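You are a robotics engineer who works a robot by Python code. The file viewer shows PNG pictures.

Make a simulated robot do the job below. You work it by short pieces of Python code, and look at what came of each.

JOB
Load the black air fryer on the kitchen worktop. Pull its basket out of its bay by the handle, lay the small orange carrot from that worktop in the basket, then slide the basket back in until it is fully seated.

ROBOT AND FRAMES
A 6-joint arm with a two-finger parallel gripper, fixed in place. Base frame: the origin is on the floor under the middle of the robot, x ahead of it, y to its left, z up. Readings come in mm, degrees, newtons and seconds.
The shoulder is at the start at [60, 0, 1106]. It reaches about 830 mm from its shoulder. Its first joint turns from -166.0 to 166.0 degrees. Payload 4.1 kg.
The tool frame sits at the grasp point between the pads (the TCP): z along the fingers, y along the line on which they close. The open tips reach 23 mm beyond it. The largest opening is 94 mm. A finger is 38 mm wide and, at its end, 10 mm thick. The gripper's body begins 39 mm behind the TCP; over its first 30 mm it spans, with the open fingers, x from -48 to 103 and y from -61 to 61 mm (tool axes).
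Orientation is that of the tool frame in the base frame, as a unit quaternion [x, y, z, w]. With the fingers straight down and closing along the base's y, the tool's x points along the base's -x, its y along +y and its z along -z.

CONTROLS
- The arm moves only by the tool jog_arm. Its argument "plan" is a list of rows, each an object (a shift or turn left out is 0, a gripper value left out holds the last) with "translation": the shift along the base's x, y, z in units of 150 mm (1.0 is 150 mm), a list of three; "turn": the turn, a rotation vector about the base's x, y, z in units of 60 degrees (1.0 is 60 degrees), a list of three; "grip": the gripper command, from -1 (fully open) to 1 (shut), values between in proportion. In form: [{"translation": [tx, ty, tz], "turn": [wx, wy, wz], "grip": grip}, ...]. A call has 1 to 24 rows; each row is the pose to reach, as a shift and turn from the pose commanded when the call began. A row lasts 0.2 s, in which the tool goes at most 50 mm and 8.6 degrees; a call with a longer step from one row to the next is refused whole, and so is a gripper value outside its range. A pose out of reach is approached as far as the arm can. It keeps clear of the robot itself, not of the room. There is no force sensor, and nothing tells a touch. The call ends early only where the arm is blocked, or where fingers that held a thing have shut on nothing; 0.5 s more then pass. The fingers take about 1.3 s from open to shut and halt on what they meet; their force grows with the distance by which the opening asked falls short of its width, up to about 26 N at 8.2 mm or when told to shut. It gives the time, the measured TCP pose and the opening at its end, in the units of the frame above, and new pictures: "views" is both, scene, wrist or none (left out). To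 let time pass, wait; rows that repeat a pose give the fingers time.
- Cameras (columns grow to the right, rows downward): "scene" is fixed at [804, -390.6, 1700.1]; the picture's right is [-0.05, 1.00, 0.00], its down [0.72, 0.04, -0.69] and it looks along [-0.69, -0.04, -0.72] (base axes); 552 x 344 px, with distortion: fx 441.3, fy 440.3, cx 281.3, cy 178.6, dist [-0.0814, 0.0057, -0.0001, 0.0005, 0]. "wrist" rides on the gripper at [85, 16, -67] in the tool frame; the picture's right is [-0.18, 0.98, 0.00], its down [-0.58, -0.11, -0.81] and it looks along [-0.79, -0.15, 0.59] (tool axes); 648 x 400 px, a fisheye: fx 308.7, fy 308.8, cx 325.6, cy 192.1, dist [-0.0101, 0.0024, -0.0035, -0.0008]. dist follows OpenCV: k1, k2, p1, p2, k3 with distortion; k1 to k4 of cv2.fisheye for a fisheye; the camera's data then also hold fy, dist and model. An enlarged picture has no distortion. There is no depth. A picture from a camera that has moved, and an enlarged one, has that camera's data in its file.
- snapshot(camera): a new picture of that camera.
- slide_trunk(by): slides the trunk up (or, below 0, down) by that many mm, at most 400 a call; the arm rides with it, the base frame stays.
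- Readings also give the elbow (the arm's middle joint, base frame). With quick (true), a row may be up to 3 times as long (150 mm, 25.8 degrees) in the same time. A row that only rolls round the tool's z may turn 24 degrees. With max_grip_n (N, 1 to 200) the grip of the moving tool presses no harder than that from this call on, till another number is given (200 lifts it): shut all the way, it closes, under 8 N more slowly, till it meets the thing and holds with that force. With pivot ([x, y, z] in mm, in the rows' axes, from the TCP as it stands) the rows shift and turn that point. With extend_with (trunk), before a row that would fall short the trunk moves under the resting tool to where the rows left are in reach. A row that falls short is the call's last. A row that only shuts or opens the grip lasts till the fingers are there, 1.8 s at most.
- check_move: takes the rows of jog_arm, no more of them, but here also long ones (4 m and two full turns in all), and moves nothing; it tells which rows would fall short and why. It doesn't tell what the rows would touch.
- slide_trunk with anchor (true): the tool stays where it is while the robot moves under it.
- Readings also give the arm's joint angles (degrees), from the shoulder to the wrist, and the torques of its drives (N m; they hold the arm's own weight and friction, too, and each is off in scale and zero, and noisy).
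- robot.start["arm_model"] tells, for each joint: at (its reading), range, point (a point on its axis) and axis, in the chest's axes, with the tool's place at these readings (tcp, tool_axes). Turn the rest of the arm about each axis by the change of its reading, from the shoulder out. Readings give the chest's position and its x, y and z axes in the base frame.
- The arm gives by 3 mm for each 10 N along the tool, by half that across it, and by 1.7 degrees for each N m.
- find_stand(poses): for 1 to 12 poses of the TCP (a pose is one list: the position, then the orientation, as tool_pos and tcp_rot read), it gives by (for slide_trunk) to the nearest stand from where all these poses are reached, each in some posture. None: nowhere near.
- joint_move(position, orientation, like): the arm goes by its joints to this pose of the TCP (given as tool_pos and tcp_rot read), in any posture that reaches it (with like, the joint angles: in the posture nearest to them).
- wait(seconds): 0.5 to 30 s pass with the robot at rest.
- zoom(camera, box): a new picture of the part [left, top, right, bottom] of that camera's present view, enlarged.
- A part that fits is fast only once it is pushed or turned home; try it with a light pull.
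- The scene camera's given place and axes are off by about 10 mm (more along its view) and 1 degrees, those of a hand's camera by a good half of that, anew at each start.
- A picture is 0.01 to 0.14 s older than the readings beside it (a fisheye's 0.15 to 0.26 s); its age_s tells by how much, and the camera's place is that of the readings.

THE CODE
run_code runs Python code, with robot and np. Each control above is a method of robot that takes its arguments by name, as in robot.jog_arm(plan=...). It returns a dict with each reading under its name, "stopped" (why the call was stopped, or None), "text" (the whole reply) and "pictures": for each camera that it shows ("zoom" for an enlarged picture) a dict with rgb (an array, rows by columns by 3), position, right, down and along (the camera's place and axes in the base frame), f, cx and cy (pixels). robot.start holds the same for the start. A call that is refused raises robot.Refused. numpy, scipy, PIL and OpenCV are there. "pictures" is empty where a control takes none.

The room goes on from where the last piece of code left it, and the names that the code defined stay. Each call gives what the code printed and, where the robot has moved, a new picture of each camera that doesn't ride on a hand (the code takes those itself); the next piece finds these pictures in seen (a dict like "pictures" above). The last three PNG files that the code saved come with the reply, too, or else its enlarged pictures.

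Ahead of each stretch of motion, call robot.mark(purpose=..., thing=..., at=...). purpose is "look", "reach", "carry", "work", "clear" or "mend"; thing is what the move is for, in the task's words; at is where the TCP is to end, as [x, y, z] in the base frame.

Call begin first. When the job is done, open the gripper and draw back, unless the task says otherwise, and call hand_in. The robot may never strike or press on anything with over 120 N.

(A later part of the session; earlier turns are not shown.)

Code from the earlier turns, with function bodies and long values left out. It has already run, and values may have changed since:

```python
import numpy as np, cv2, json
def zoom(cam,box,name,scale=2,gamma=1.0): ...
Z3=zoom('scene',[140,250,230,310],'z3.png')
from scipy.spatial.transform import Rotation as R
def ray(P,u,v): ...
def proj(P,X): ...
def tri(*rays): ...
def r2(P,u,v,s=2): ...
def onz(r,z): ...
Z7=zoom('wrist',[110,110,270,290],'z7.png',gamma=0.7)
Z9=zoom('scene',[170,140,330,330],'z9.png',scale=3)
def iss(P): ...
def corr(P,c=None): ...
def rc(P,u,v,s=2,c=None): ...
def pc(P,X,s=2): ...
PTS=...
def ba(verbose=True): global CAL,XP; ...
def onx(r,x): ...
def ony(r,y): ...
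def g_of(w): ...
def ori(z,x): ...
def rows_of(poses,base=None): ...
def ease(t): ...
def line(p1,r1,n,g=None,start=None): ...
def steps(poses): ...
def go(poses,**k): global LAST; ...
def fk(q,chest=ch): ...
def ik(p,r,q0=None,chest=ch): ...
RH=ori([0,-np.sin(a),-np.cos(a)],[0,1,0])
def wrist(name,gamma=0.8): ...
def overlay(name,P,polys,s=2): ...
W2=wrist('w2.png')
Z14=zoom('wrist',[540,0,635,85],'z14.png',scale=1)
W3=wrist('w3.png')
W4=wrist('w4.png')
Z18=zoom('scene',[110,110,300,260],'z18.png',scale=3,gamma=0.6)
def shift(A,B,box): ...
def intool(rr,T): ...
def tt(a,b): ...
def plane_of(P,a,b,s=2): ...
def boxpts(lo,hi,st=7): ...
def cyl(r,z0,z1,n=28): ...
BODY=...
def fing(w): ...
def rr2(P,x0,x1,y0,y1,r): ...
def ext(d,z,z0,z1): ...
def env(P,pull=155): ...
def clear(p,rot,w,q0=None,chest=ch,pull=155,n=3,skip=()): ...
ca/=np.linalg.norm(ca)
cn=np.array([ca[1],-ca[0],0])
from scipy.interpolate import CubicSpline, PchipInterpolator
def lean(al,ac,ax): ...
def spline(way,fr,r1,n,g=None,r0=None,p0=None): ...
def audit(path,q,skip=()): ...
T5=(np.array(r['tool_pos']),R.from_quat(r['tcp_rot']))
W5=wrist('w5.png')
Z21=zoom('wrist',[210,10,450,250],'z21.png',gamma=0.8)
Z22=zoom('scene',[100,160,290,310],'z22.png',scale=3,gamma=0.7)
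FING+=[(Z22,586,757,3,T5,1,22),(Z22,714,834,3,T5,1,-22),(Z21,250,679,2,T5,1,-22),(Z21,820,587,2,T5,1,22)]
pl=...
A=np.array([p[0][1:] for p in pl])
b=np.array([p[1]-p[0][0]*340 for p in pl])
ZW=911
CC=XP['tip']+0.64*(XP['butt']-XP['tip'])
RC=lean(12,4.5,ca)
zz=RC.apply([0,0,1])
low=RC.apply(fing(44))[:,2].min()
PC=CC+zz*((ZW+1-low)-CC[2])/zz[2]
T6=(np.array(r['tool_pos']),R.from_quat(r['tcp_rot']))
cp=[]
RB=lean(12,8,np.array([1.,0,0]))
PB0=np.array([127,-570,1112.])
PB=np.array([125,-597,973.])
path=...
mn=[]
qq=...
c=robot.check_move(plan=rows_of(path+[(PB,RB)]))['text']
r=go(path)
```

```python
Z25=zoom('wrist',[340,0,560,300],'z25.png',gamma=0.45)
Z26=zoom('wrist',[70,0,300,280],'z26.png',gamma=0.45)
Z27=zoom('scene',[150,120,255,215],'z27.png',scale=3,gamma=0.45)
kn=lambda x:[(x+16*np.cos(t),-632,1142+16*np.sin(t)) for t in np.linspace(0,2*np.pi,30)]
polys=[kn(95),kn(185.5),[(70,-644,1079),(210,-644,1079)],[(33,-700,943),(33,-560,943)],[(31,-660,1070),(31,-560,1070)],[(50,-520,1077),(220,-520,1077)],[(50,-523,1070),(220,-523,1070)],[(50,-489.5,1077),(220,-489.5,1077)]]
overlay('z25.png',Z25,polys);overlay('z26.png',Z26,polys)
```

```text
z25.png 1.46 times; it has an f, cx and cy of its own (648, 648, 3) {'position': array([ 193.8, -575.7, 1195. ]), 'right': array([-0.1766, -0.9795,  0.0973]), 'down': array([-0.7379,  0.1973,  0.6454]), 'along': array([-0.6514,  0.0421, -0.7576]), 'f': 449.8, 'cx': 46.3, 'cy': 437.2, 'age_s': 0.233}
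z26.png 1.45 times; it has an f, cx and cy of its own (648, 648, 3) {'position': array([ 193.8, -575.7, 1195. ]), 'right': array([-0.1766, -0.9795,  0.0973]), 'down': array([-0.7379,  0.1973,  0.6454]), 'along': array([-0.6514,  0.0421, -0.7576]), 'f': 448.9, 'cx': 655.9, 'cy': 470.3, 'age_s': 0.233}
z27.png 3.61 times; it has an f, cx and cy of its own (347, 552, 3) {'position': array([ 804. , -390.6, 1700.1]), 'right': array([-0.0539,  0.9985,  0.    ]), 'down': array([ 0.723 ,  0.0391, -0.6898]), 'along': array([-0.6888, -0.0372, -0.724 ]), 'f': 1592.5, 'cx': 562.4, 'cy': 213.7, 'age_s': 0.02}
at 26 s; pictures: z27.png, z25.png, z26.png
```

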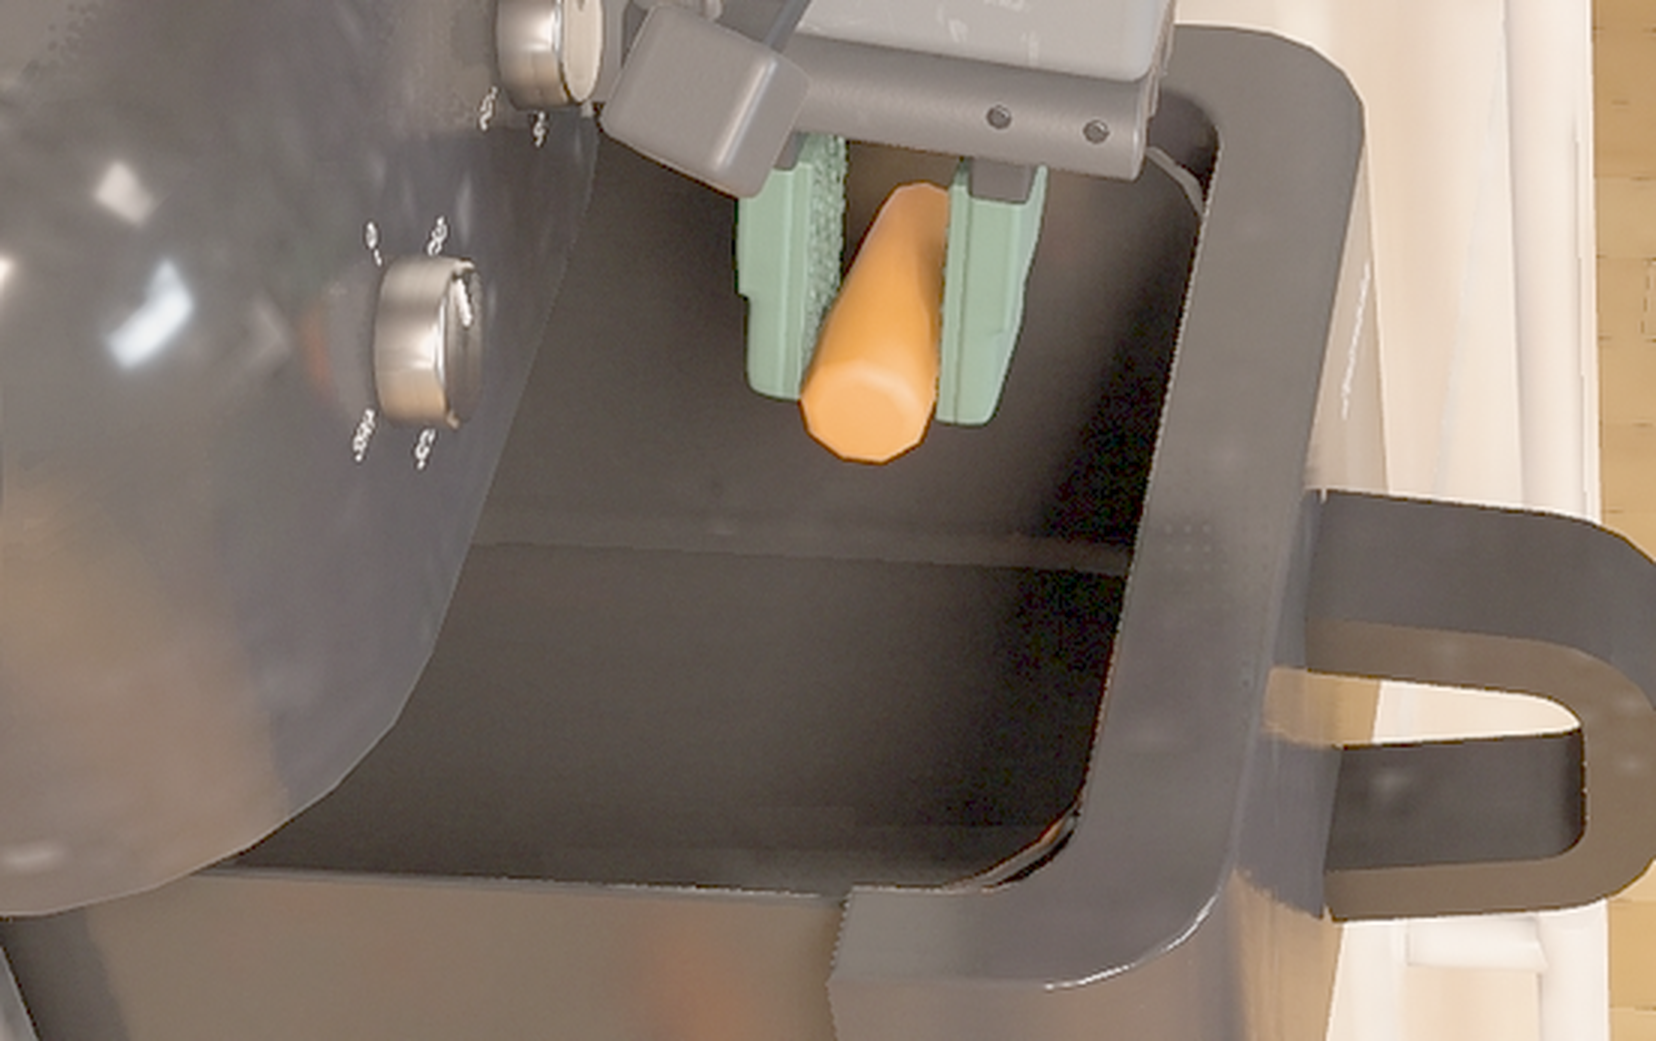

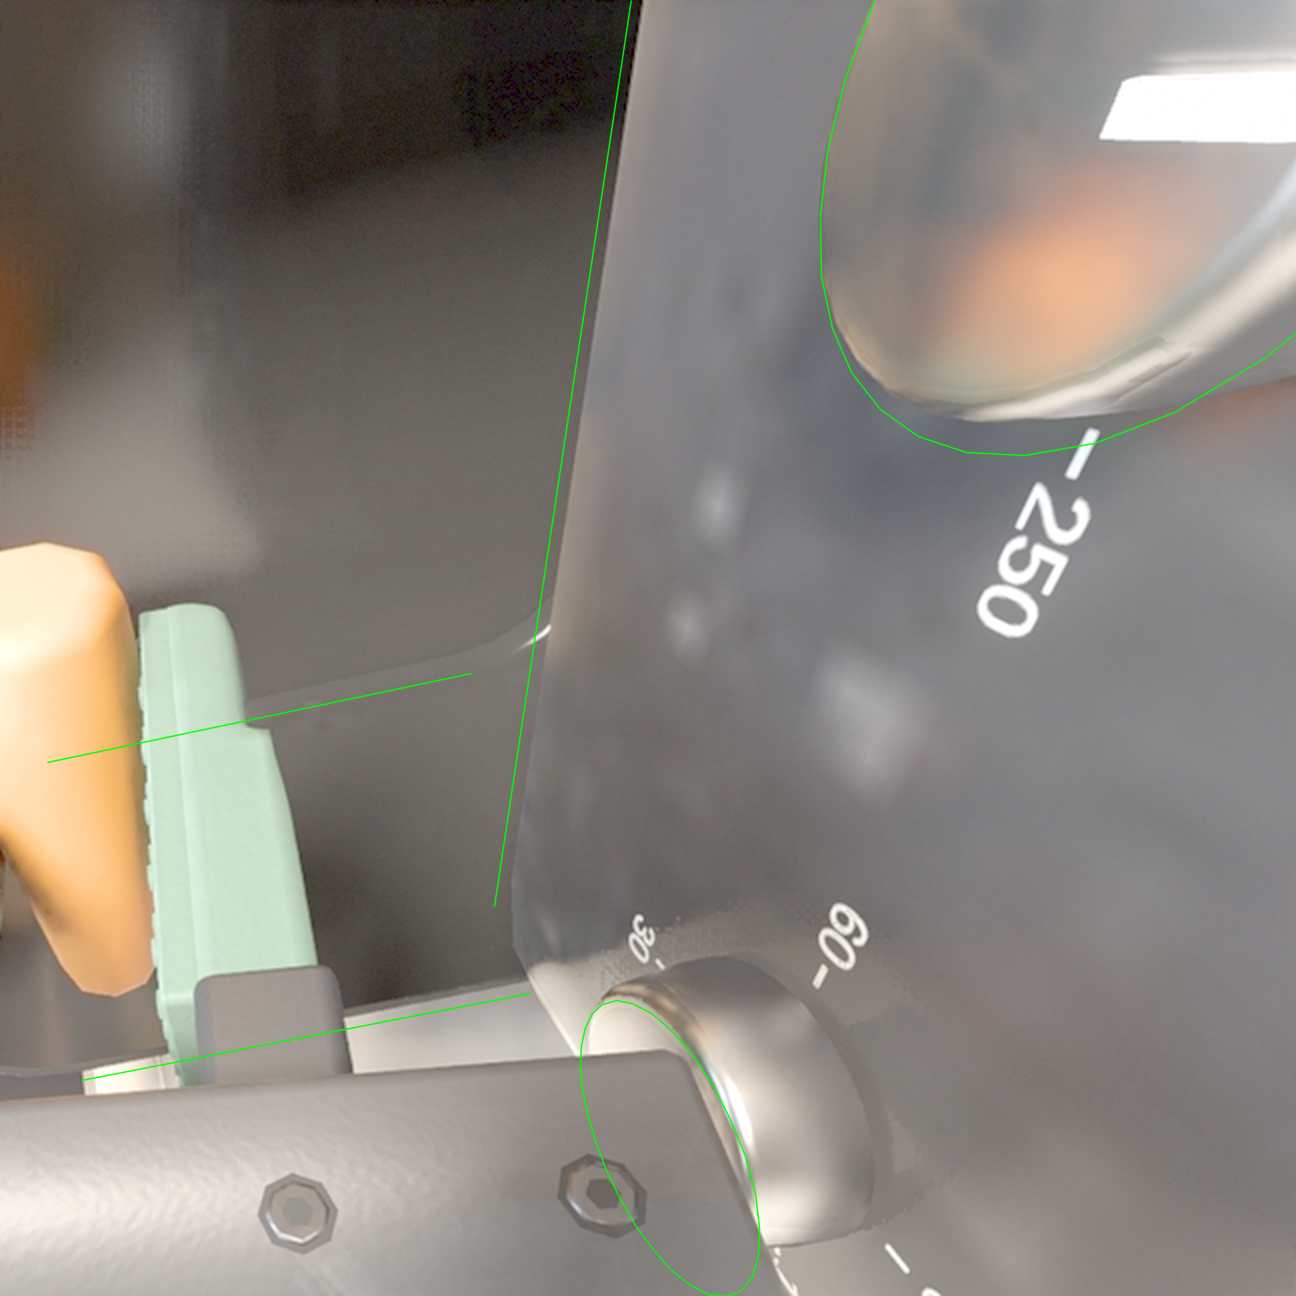

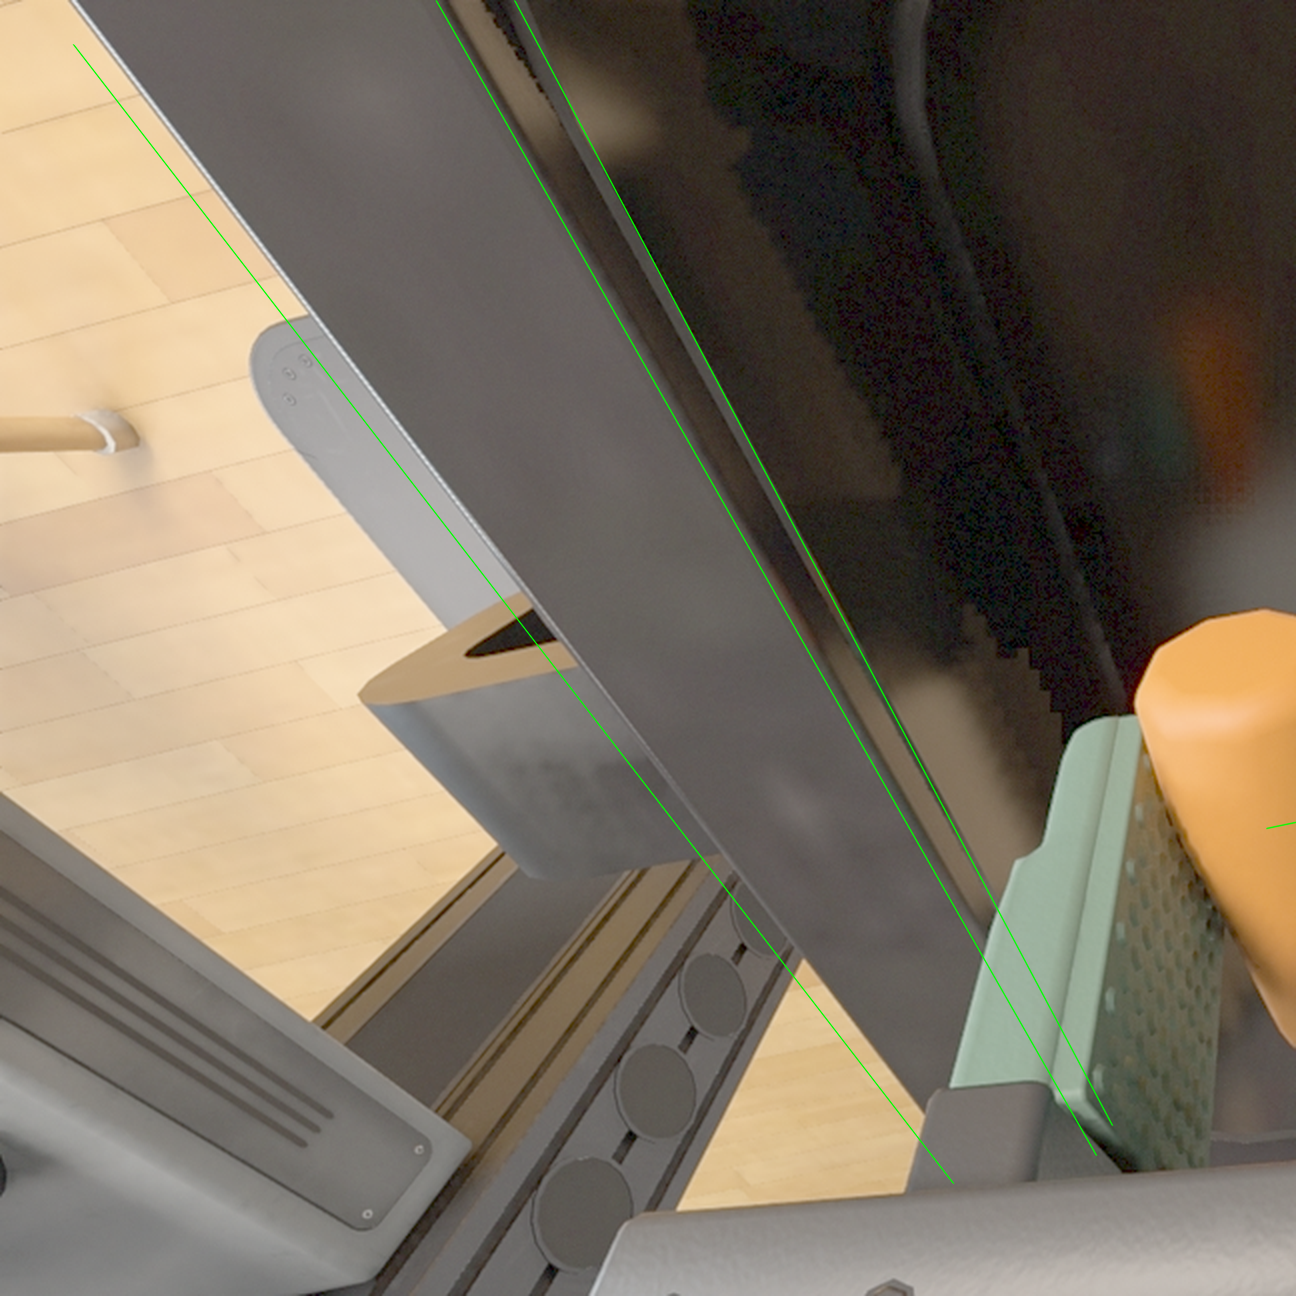

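```python
def line_y(pl,y):
    A=np.array([[p[0][0],p[0][2]] for p in pl]);b=np.array([p[1]-p[0][1]*y for p in pl]);return np.linalg.lstsq(A,b,rcond=None)[0].round(1)
print('floor edge x,z',line_y([plane_of(Z25,(250,697),(470,647)),plane_of(Z27,(475,543),(1125,575),3)],-660))
print('rim far x,z',line_y([plane_of(Z25,(345,1016),(525,980)),plane_of(Z18,(670,137),(960,149),3)],-640))
print('tub outer bottom x,z',line_y([plane_of(W5,(880,412),(1005,342)),plane_of(Z18,(475,880),(857,900),3)],-660))
print('floor by x',[onx(rc(Z27,800,559,3),x) for x in (36,40,44)],[onx(rc(Z25,360,672),x) for x in (36,40,44)])
_env=env
def env(P,pull=155): return _env(P-np.array([1.0,-1.2,0]),pull)
qq=r['joint angles'];DES=[]
for z in (1095,1080,1065,1055,1045,1035,1025,1015,1000,985,973):
    best=max(((clear(np.array([128,y,z]),RB,40,qq,skip=[('fing','floor'),('carrot','floor')],n=2)[2],y) for y in range(-602,-566,2)),key=lambda t:t[0][0][0])
    print(z,best);DES.append((z,best[1]))
```

```text
floor edge x,z [ 44.8 947.9]
rim far x,z [ -12. 1033.]
tub outer bottom x,z [245.9 936.2]
floor by x [array([  36. , -629.1,  938.8]), array([  40. , -627.7,  942.9]), array([  44. , -626.4,  946.9])] [array([  36. , -667.1,  933.4]), array([  40. , -664.9,  940. ]), array([  44. , -662.7,  946.6])]
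1095 ([(17.4, 'fing', 'front'), (17.9, 'fing', 'tub')], -570)
1080 ([(16.1, 'body', 'knob'), (17.7, 'fing', 'tub')], -574)
1065 ([(14.2, 'body', 'knob'), (14.6, 'body', 'front')], -578)
1055 ([(9.9, 'body', 'front'), (11.7, 'body', 'knob')], -582)
1045 ([(9.3, 'body', 'knob'), (10.7, 'body', 'tub')], -586)
1035 ([(9.3, 'body', 'tub'), (10.4, 'body', 'knob')], -586)
1025 ([(9.9, 'body', 'tub'), (10.4, 'body', 'knob')], -588)
1015 ([(12.5, 'body', 'tub'), (12.6, 'body', 'top')], -592)
1000 ([(12.4, 'body', 'tub'), (12.7, 'body', 'top')], -594)
985 ([(12.3, 'body', 'tub'), (12.8, 'body', 'top')], -596)
973 ([(12.5, 'body', 'top'), (13.6, 'body', 'tub')], -598)
at 26 s; pictures: none, as the robot has not moved
```

```python
yz=PchipInterpolator([965,972,985,1000,1015,1025,1035,1045,1055,1065,1080,1095,1112,1150],[-598,-597.5,-596,-594,-591.5,-588.7,-586.7,-585,-582.7,-579,-574.5,-571.5,-570,-560])
PB=np.array([128,-597.5,972.])
n=14;path=[]
for i in range(1,n+1):
    t=ease(i/n);z=1112+(PB[2]-1112)*t;path.append((np.array([127+t,float(yz(z)),z]),RB,1))
robot.mark(purpose='carry',thing='small orange carrot',at=PB.tolist())
r=go(path)
W8=wrist('w8.png',0.6)
Z28=zoom('wrist',[180,10,470,270],'z28.png',gamma=0.5)
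Z29=zoom('scene',[150,120,255,215],'z29.png',scale=3,gamma=0.5)
```

```text
time: 28.7
tool_pos: [126.9, -596.8, 970.6]
tcp_rot: [0.992, 0.008, 0.105, 0.067]
width: 24.5
joint angles: [87.0, 50.4, 0.0, 69.0, 14.6, 53.1, 84.1]
joint torques: [0.68, -20.59, -0.17, -7.3, 0.33, -0.21, -0.02]
elbow: [72.3, -263.1, 1278.1]
joints allow a turn about the tool's z of: [80.0, -250.0]
trunk travel left (down, up): [-536.0, 54.0]
chest position: [0.6, 0.5, 1106.1]
chest axes: [[1.0, 0.0, 0.0], [0.0, 1.0, 0.0002], [0.0, -0.0002, 1.0]]
z28.png 1.78 times; it has an f, cx and cy of its own (648, 648, 3) {'position': array([ 196.4, -602.5, 1055. ]), 'right': array([-0.1774, -0.9796,  0.0937]), 'down': array([-0.737 ,  0.1953,  0.6471]), 'along': array([-0.6523,  0.0457, -0.7567]), 'f': 549.2, 'cx': 325.5, 'cy': 450.5, 'age_s': 0.206}
z29.png 3.61 times; it has an f, cx and cy of its own (347, 552, 3) {'position': array([ 804. , -390.6, 1700.1]), 'right': array([-0.0539,  0.9985,  0.    ]), 'down': array([ 0.723 ,  0.0391, -0.6898]), 'along': array([-0.6888, -0.0372, -0.724 ]), 'f': 1592.5, 'cx': 562.4, 'cy': 213.7, 'age_s': 0.027}
at 29 s; pictures: scene, w8.png, z28.png, z29.png
```

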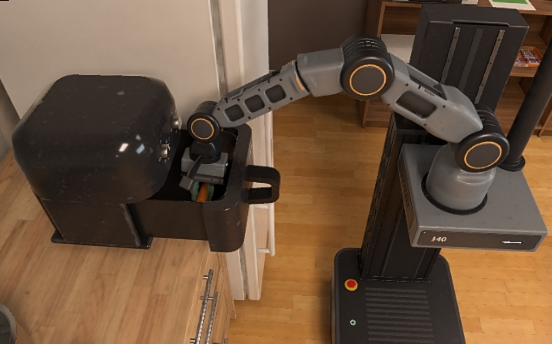

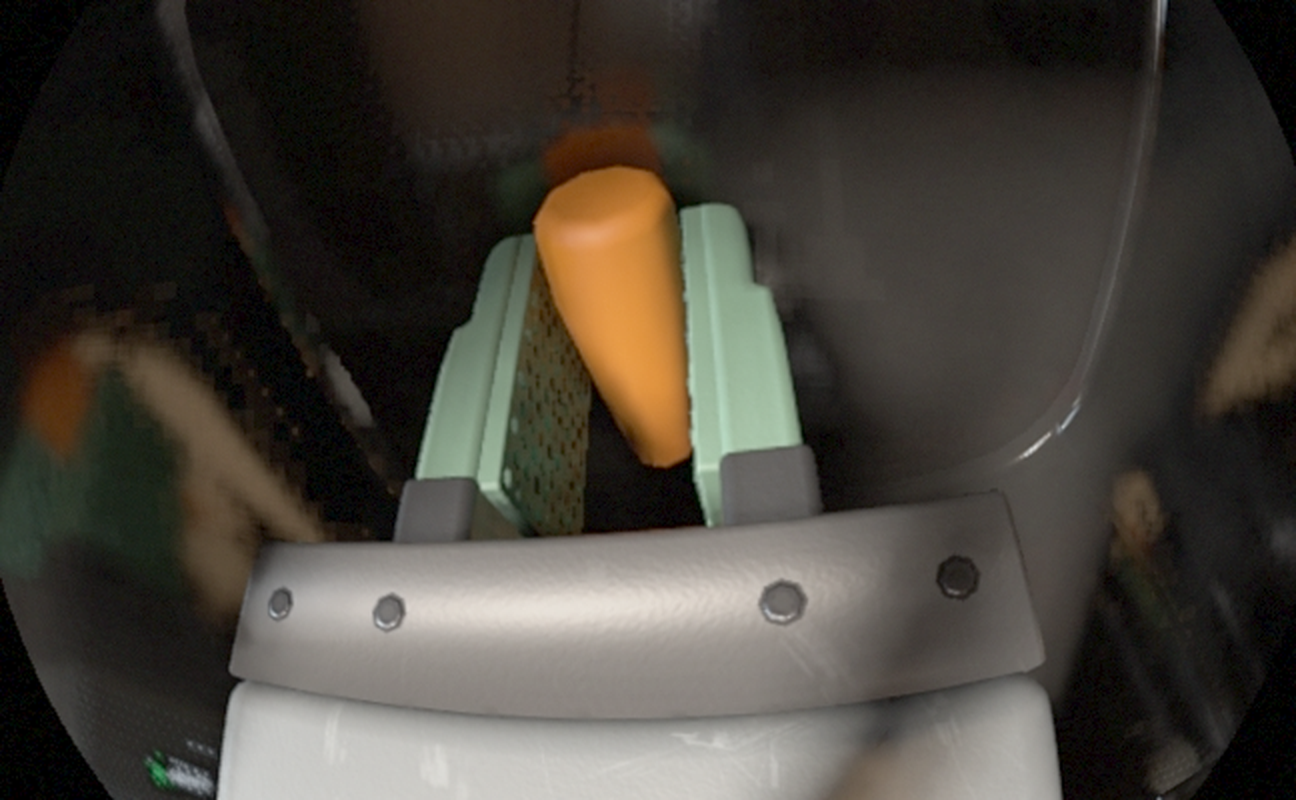

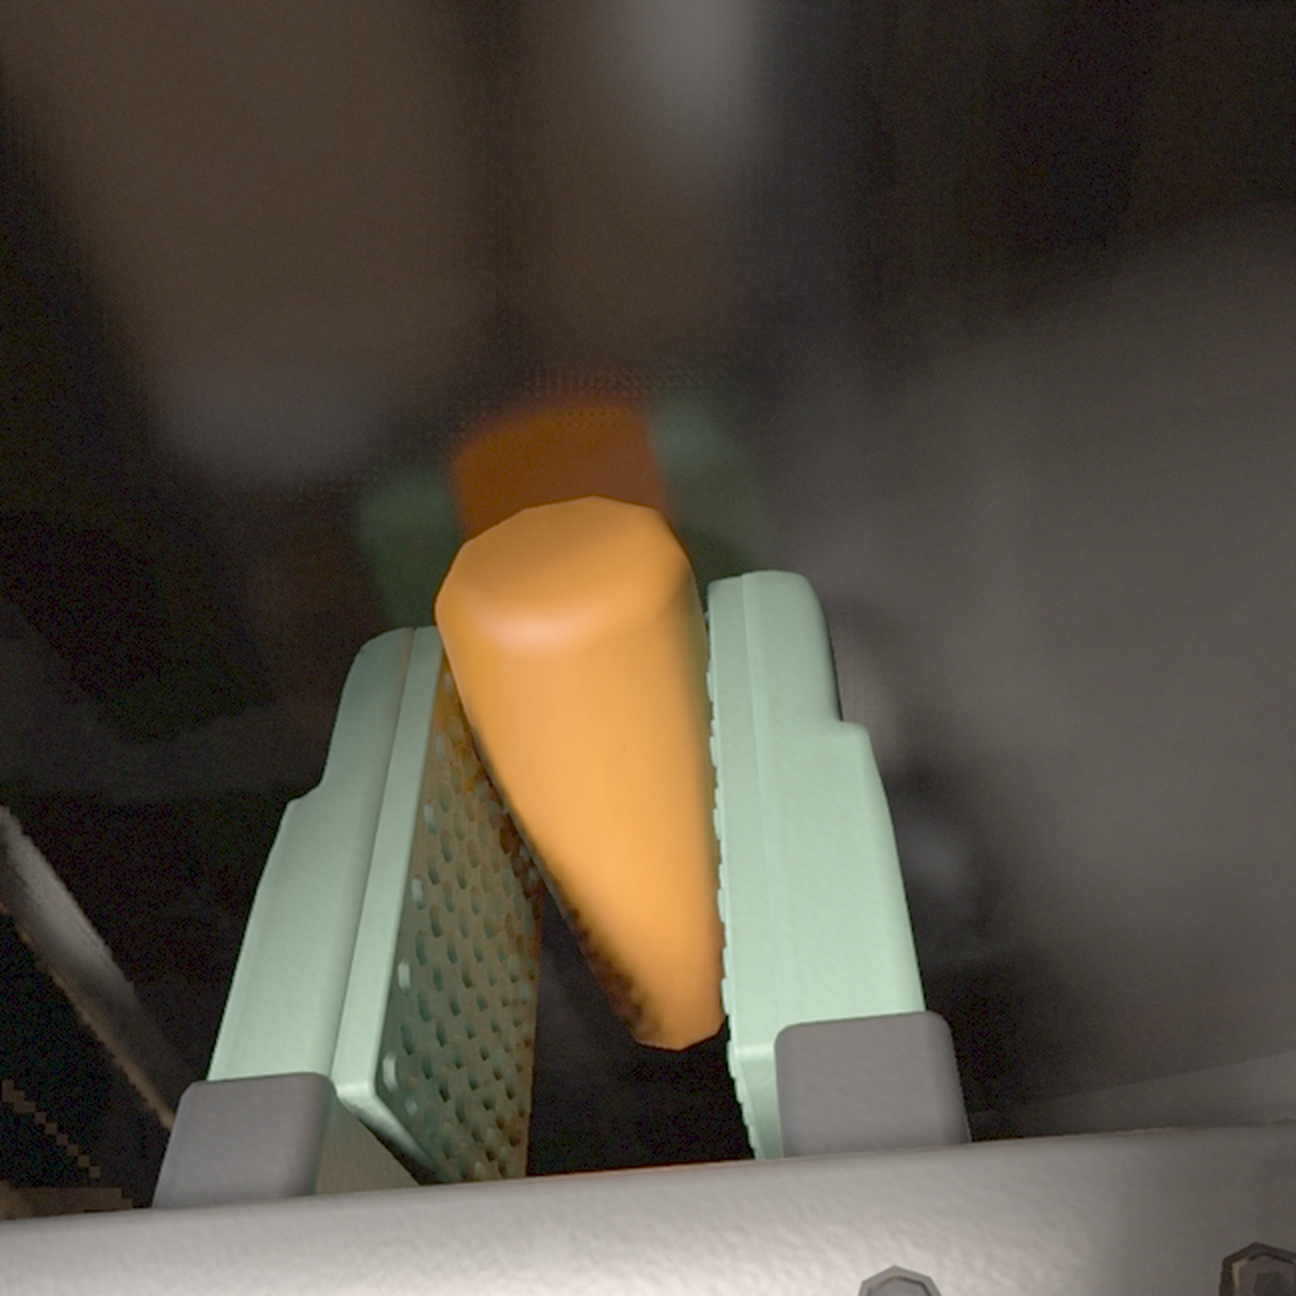

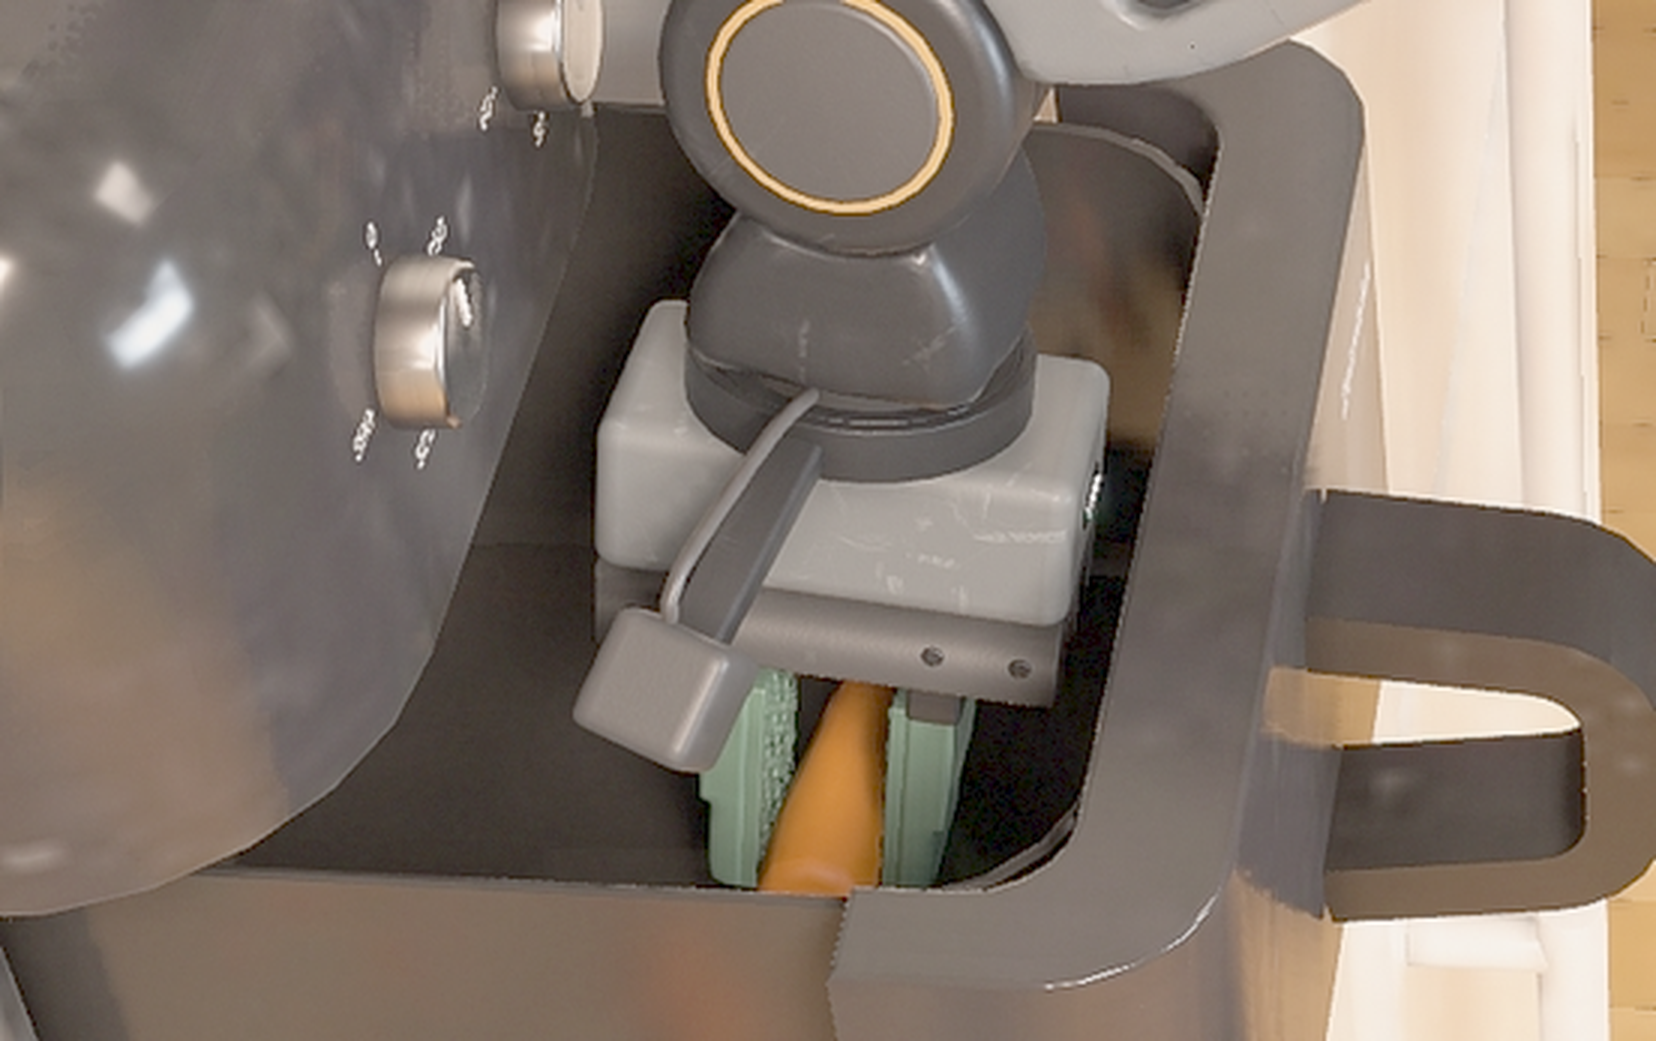

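```python
T8=(np.array(r['tool_pos']),R.from_quat(r['tcp_rot']))
C=T8[1].apply(BODY['carrot'])+T8[0];print('carrot low',C[:,2].min(),'finger low',(T8[1].apply(fing(40))+T8[0])[:,2].min())
print('direct top row',min(pc(Z28,X)[1] for X in C))
for zf in (932,936,940,944):
    M=C.copy();M[:,2]=2*zf-M[:,2];Q=np.array([pc(Z28,X) for X in M[-10:]]);print(zf,Q[:,1].min(),Q[:,0].min(),Q[:,0].max())
print('floor edge',line_y([plane_of(Z25,(250,697),(470,647)),plane_of(Z27,(475,543),(1125,575),3),plane_of(Z28,(975,1112),(1295,1052))],-660))
print('floor edge',line_y([plane_of(Z25,(250,697),(470,647)),plane_of(Z28,(975,1112),(1295,1052))],-660))
```

```text
carrot low 941.7027932859675 finger low 940.3350911626362
direct top row 491.7
932 353.2 432.8 627.1
936 370.0 428.9 632.2
940 388.4 424.6 637.8
944 408.6 419.9 644.0
floor edge [ 40.1 941.3]
floor edge [ 40.2 940.5]
at 29 s; pictures: none, as the robot has not moved
```

```python
n=12;path=[(PB,RB,g_of(38))]
for i in range(1,n+1):
    t=ease(i/n);z=PB[2]+(1130-PB[2])*t;path.append((np.array([128,float(yz(z)),z]),RB,g_of(38)))
robot.mark(purpose='clear',thing='small orange carrot',at=path[-1][0].tolist())
r=go(path)
W9=wrist('w9.png',0.6)
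Z30=zoom('scene',[150,120,255,215],'z30.png',scale=3,gamma=0.5)
print('basket shift',shift(Z27,Z30,(400,150,550,320)),'knob',shift(Z27,Z30,(100,60,170,160)))
```

```text
time: 32.2
tool_pos: [126.3, -567.0, 1129.7]
tcp_rot: [0.992, 0.008, 0.105, 0.068]
width: 38.3
joint angles: [86.9, 34.7, 0.0, 68.4, 12.4, 69.0, 88.5]
joint torques: [0.19, -17.24, -0.09, -7.7, 0.35, -0.3, 0.01]
elbow: [69.1, -208.6, 1340.7]
joints allow a turn about the tool's z of: [80.0, -260.0]
trunk travel left (down, up): [-536.0, 54.0]
chest position: [0.5, 0.6, 1106.1]
chest axes: [[1.0, 0.0, 0.0001], [0.0, 1.0, 0.0001], [-0.0001, -0.0001, 1.0]]
z30.png 3.61 times; it has an f, cx and cy of its own (347, 552, 3) {'position': array([ 804. , -390.6, 1700.1]), 'right': array([-0.0539,  0.9985,  0.    ]), 'down': array([ 0.723 ,  0.0391, -0.6898]), 'along': array([-0.6888, -0.0372, -0.724 ]), 'f': 1592.5, 'cx': 562.4, 'cy': 213.7, 'age_s': 0.049}
basket shift (array([2.57, 0.17], dtype=float32), 0.993) knob (array([-0.07, -0.03], dtype=float32), 0.996)
at 32 s; pictures: scene, w9.png, z30.png
```

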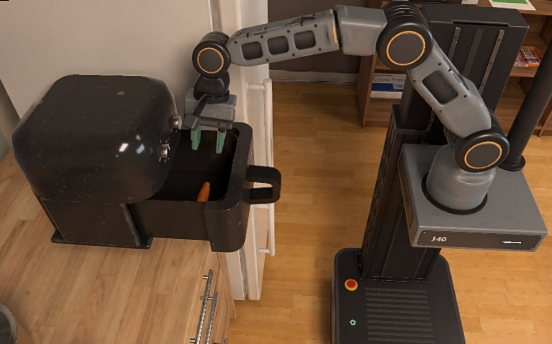

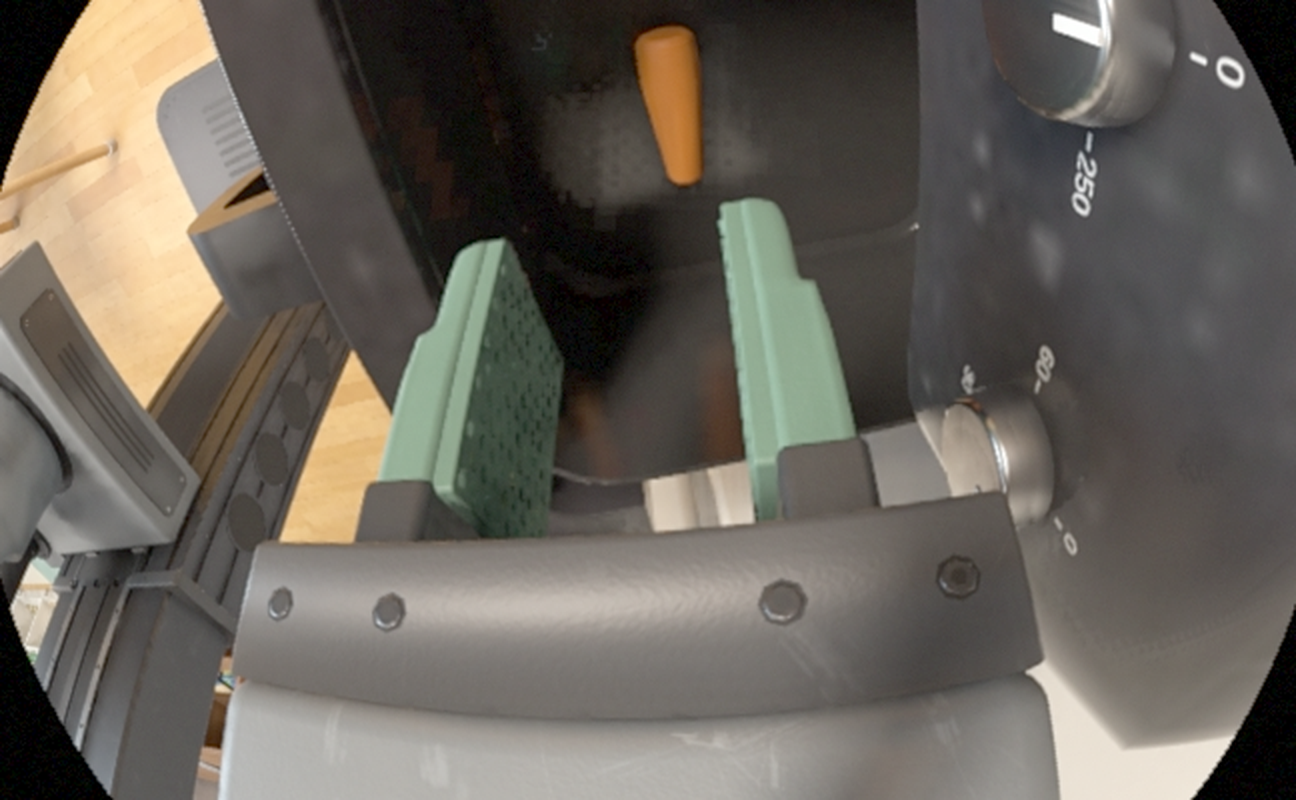

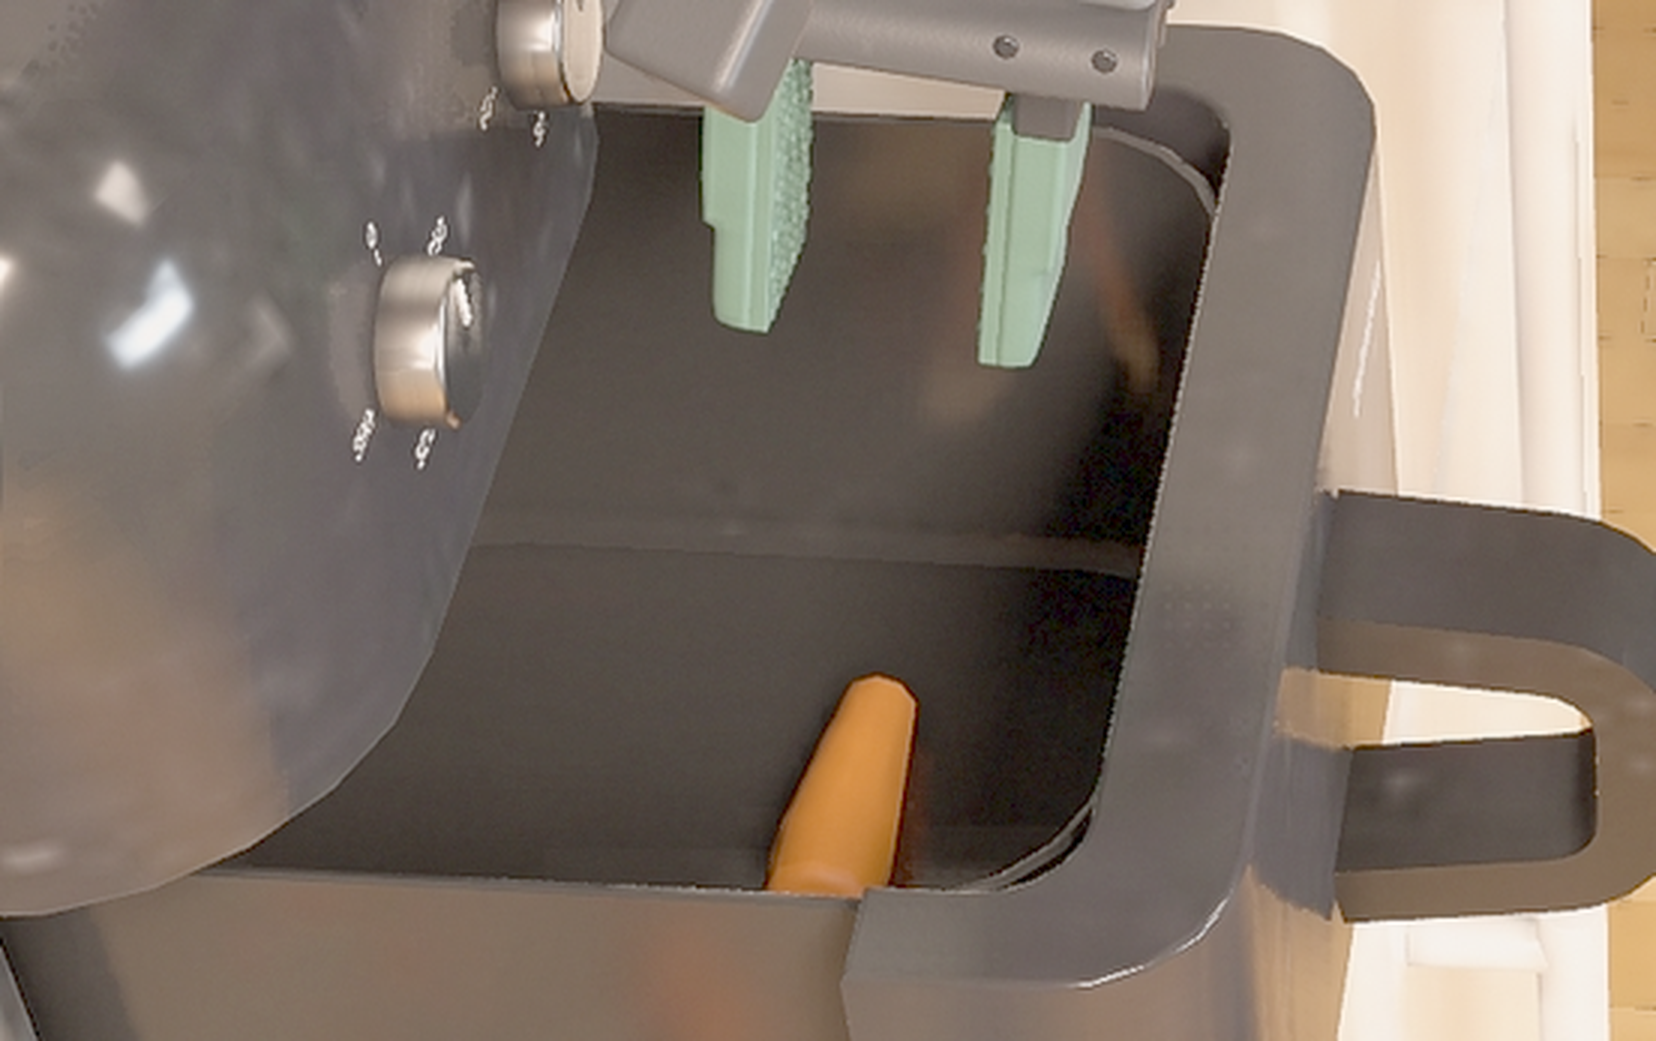

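```python
BODY.pop('carrot',None)
print(onz(rc(Z27,850,888,3),1077),onz(rc(Z30,864,889,3),1077))
PH2=np.array([141.2,-429.5,1023.5])
ax=RH.apply([0,0,1])
path=spline([[133,-505,1146],[140,-440,1131],PH2-ax*62+[0,-2,0],PH2-ax*28,PH2],[.38,.82,1,1,1],RH,21,lambda t:g_of(64))
print(steps(path))
qq=r['joint angles'];mn=[]
for p,ro,g in path:
    qq,e,o=clear(p,ro,64,qq,n=1,pull=157.5);mn.append((p.round().tolist(),o[0]))
for m in mn: print(m)
c=robot.check_move(plan=rows_of(path))['text'];print(c)
assert 'every row' in c and min(m[1][0] for m in mn)>4 and steps(path)[1]<8.55
robot.mark(purpose='reach',thing='air fryer basket handle',at=PH2.tolist())
r=go(path+[(PH2,RH,1)],max_grip_n=200)
W10=wrist('w10.png')
Z31=zoom('scene',[110,110,300,260],'z31.png',scale=3,gamma=0.6)
```

```text
[ 254.2 -558.2 1077. ] [ 254.3 -555.6 1077. ]
(np.float64(14.883513559274743), np.float64(9.332475969976244))
([128.0, -564.0, 1131.0], (21.3, 'fing', 'knob'))
([129.0, -558.0, 1133.0], (24.1, 'fing', 'front'))
([129.0, -547.0, 1137.0], (27.5, 'fing', 'front'))
([130.0, -533.0, 1141.0], (31.7, 'fing', 'front'))
([132.0, -520.0, 1144.0], (35.4, 'fing', 'front'))
([133.0, -506.0, 1146.0], (38.5, 'fing', 'front'))
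([134.0, -492.0, 1147.0], (41.5, 'fing', 'front'))
([136.0, -478.0, 1146.0], (44.2, 'fing', 'front'))
([138.0, -465.0, 1143.0], (45.7, 'fing', 'front'))
([139.0, -452.0, 1138.0], (45.6, 'fing', 'front'))
([140.0, -439.0, 1130.0], (42.4, 'fing', 'front'))
([141.0, -428.0, 1121.0], (39.1, 'fing', 'handle'))
([141.0, -419.0, 1109.0], (31.5, 'fing', 'handle'))
([141.0, -413.0, 1096.0], (23.2, 'fing', 'handle'))
([141.0, -410.0, 1083.0], (15.0, 'fing', 'handle'))
([141.0, -412.0, 1069.0], (13.2, 'fing', 'handle'))
([141.0, -417.0, 1056.0], (13.2, 'fing', 'handle'))
([141.0, -423.0, 1043.0], (13.2, 'fing', 'handle'))
([141.0, -427.0, 1032.0], (13.2, 'fing', 'handle'))
([141.0, -429.0, 1026.0], (8.6, 'body', 'handle'))
([141.0, -430.0, 1024.0], (6.3, 'body', 'handle'))
every row is in reach
Traceback (most recent call last):
  File "code28", line 13, in <module>
    assert 'every row' in c and min(m[1][0] for m in mn)>4 and steps(path)[1]<8.55
           ^^^^^^^^^^^^^^^^^^^^^^^^^^^^^^^^^^^^^^^^^^^^^^^^^^^^^^^^^^^^^^^^^^^^^^^
AssertionError
at 32 s; pictures: scene
```

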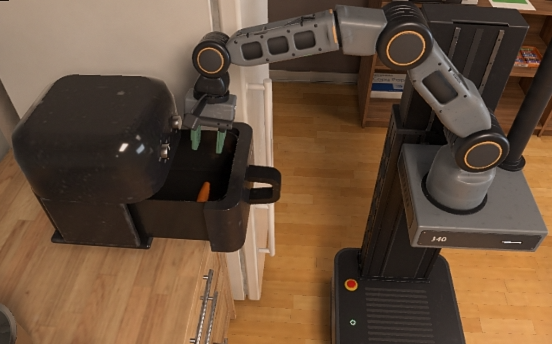

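```python
path=spline([[133,-505,1146],[140,-440,1131],PH2-ax*62+[0,-2,0],PH2-ax*28,PH2],[.37,.78,1,1,1],RH,23,lambda t:g_of(64))
print(steps(path))
qq=r['joint angles'];mn=[]
for p,ro,g in path:
    qq,e,o=clear(p,ro,64,qq,n=1,pull=157.5);mn.append(o[0][0])
print(mn)
c=robot.check_move(plan=rows_of(path))['text'];print(c)
assert 'every row' in c and min(mn)>4 and steps(path)[1]<8.55
robot.mark(purpose='reach',thing='air fryer basket handle',at=PH2.tolist())
r=go(path+[(PH2,RH,1)],max_grip_n=200)
W10=wrist('w10.png')
Z31=zoom('scene',[110,110,300,260],'z31.png',scale=3,gamma=0.6)
```

```text
(np.float64(13.398341921025331), np.float64(7.596968440781693))
[21.1, 23.9, 26.8, 30.6, 34.1, 37.1, 39.7, 42.6, 44.6, 46.1, 45.4, 42.3, 40.0, 33.2, 26.1, 18.2, 13.2, 13.2, 13.2, 13.2, 13.2, 8.4, 6.3]
every row is in reach
time: 38.1
tool_pos: [141.1, -430.2, 1022.0]
tcp_rot: [0.696, 0.697, -0.122, 0.122]
width: 35.9
joint angles: [77.8, 14.7, 0.0, 119.8, -9.3, 26.4, 19.8]
joint torques: [0.0, -11.56, -0.37, -6.64, -0.21, -0.36, 0.11]
elbow: [85.6, -111.9, 1398.6]
joints allow a turn about the tool's z of: [150.0, -190.0]
trunk travel left (down, up): [-536.0, 54.0]
chest position: [0.5, 0.7, 1106.1]
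chest axes: [[1.0, 0.0, 0.0001], [0.0, 1.0, 0.0], [-0.0001, 0.0, 1.0]]
z31.png 2.27 times; it has an f, cx and cy of its own (347, 552, 3) {'position': array([ 804. , -390.6, 1700.1]), 'right': array([-0.0539,  0.9985,  0.    ]), 'down': array([ 0.723 ,  0.0391, -0.6898]), 'along': array([-0.6888, -0.0372, -0.724 ]), 'f': 1001.8, 'cx': 452.3, 'cy': 158.3, 'age_s': 0.03}
at 38 s; pictures: scene, w10.png, z31.png
```

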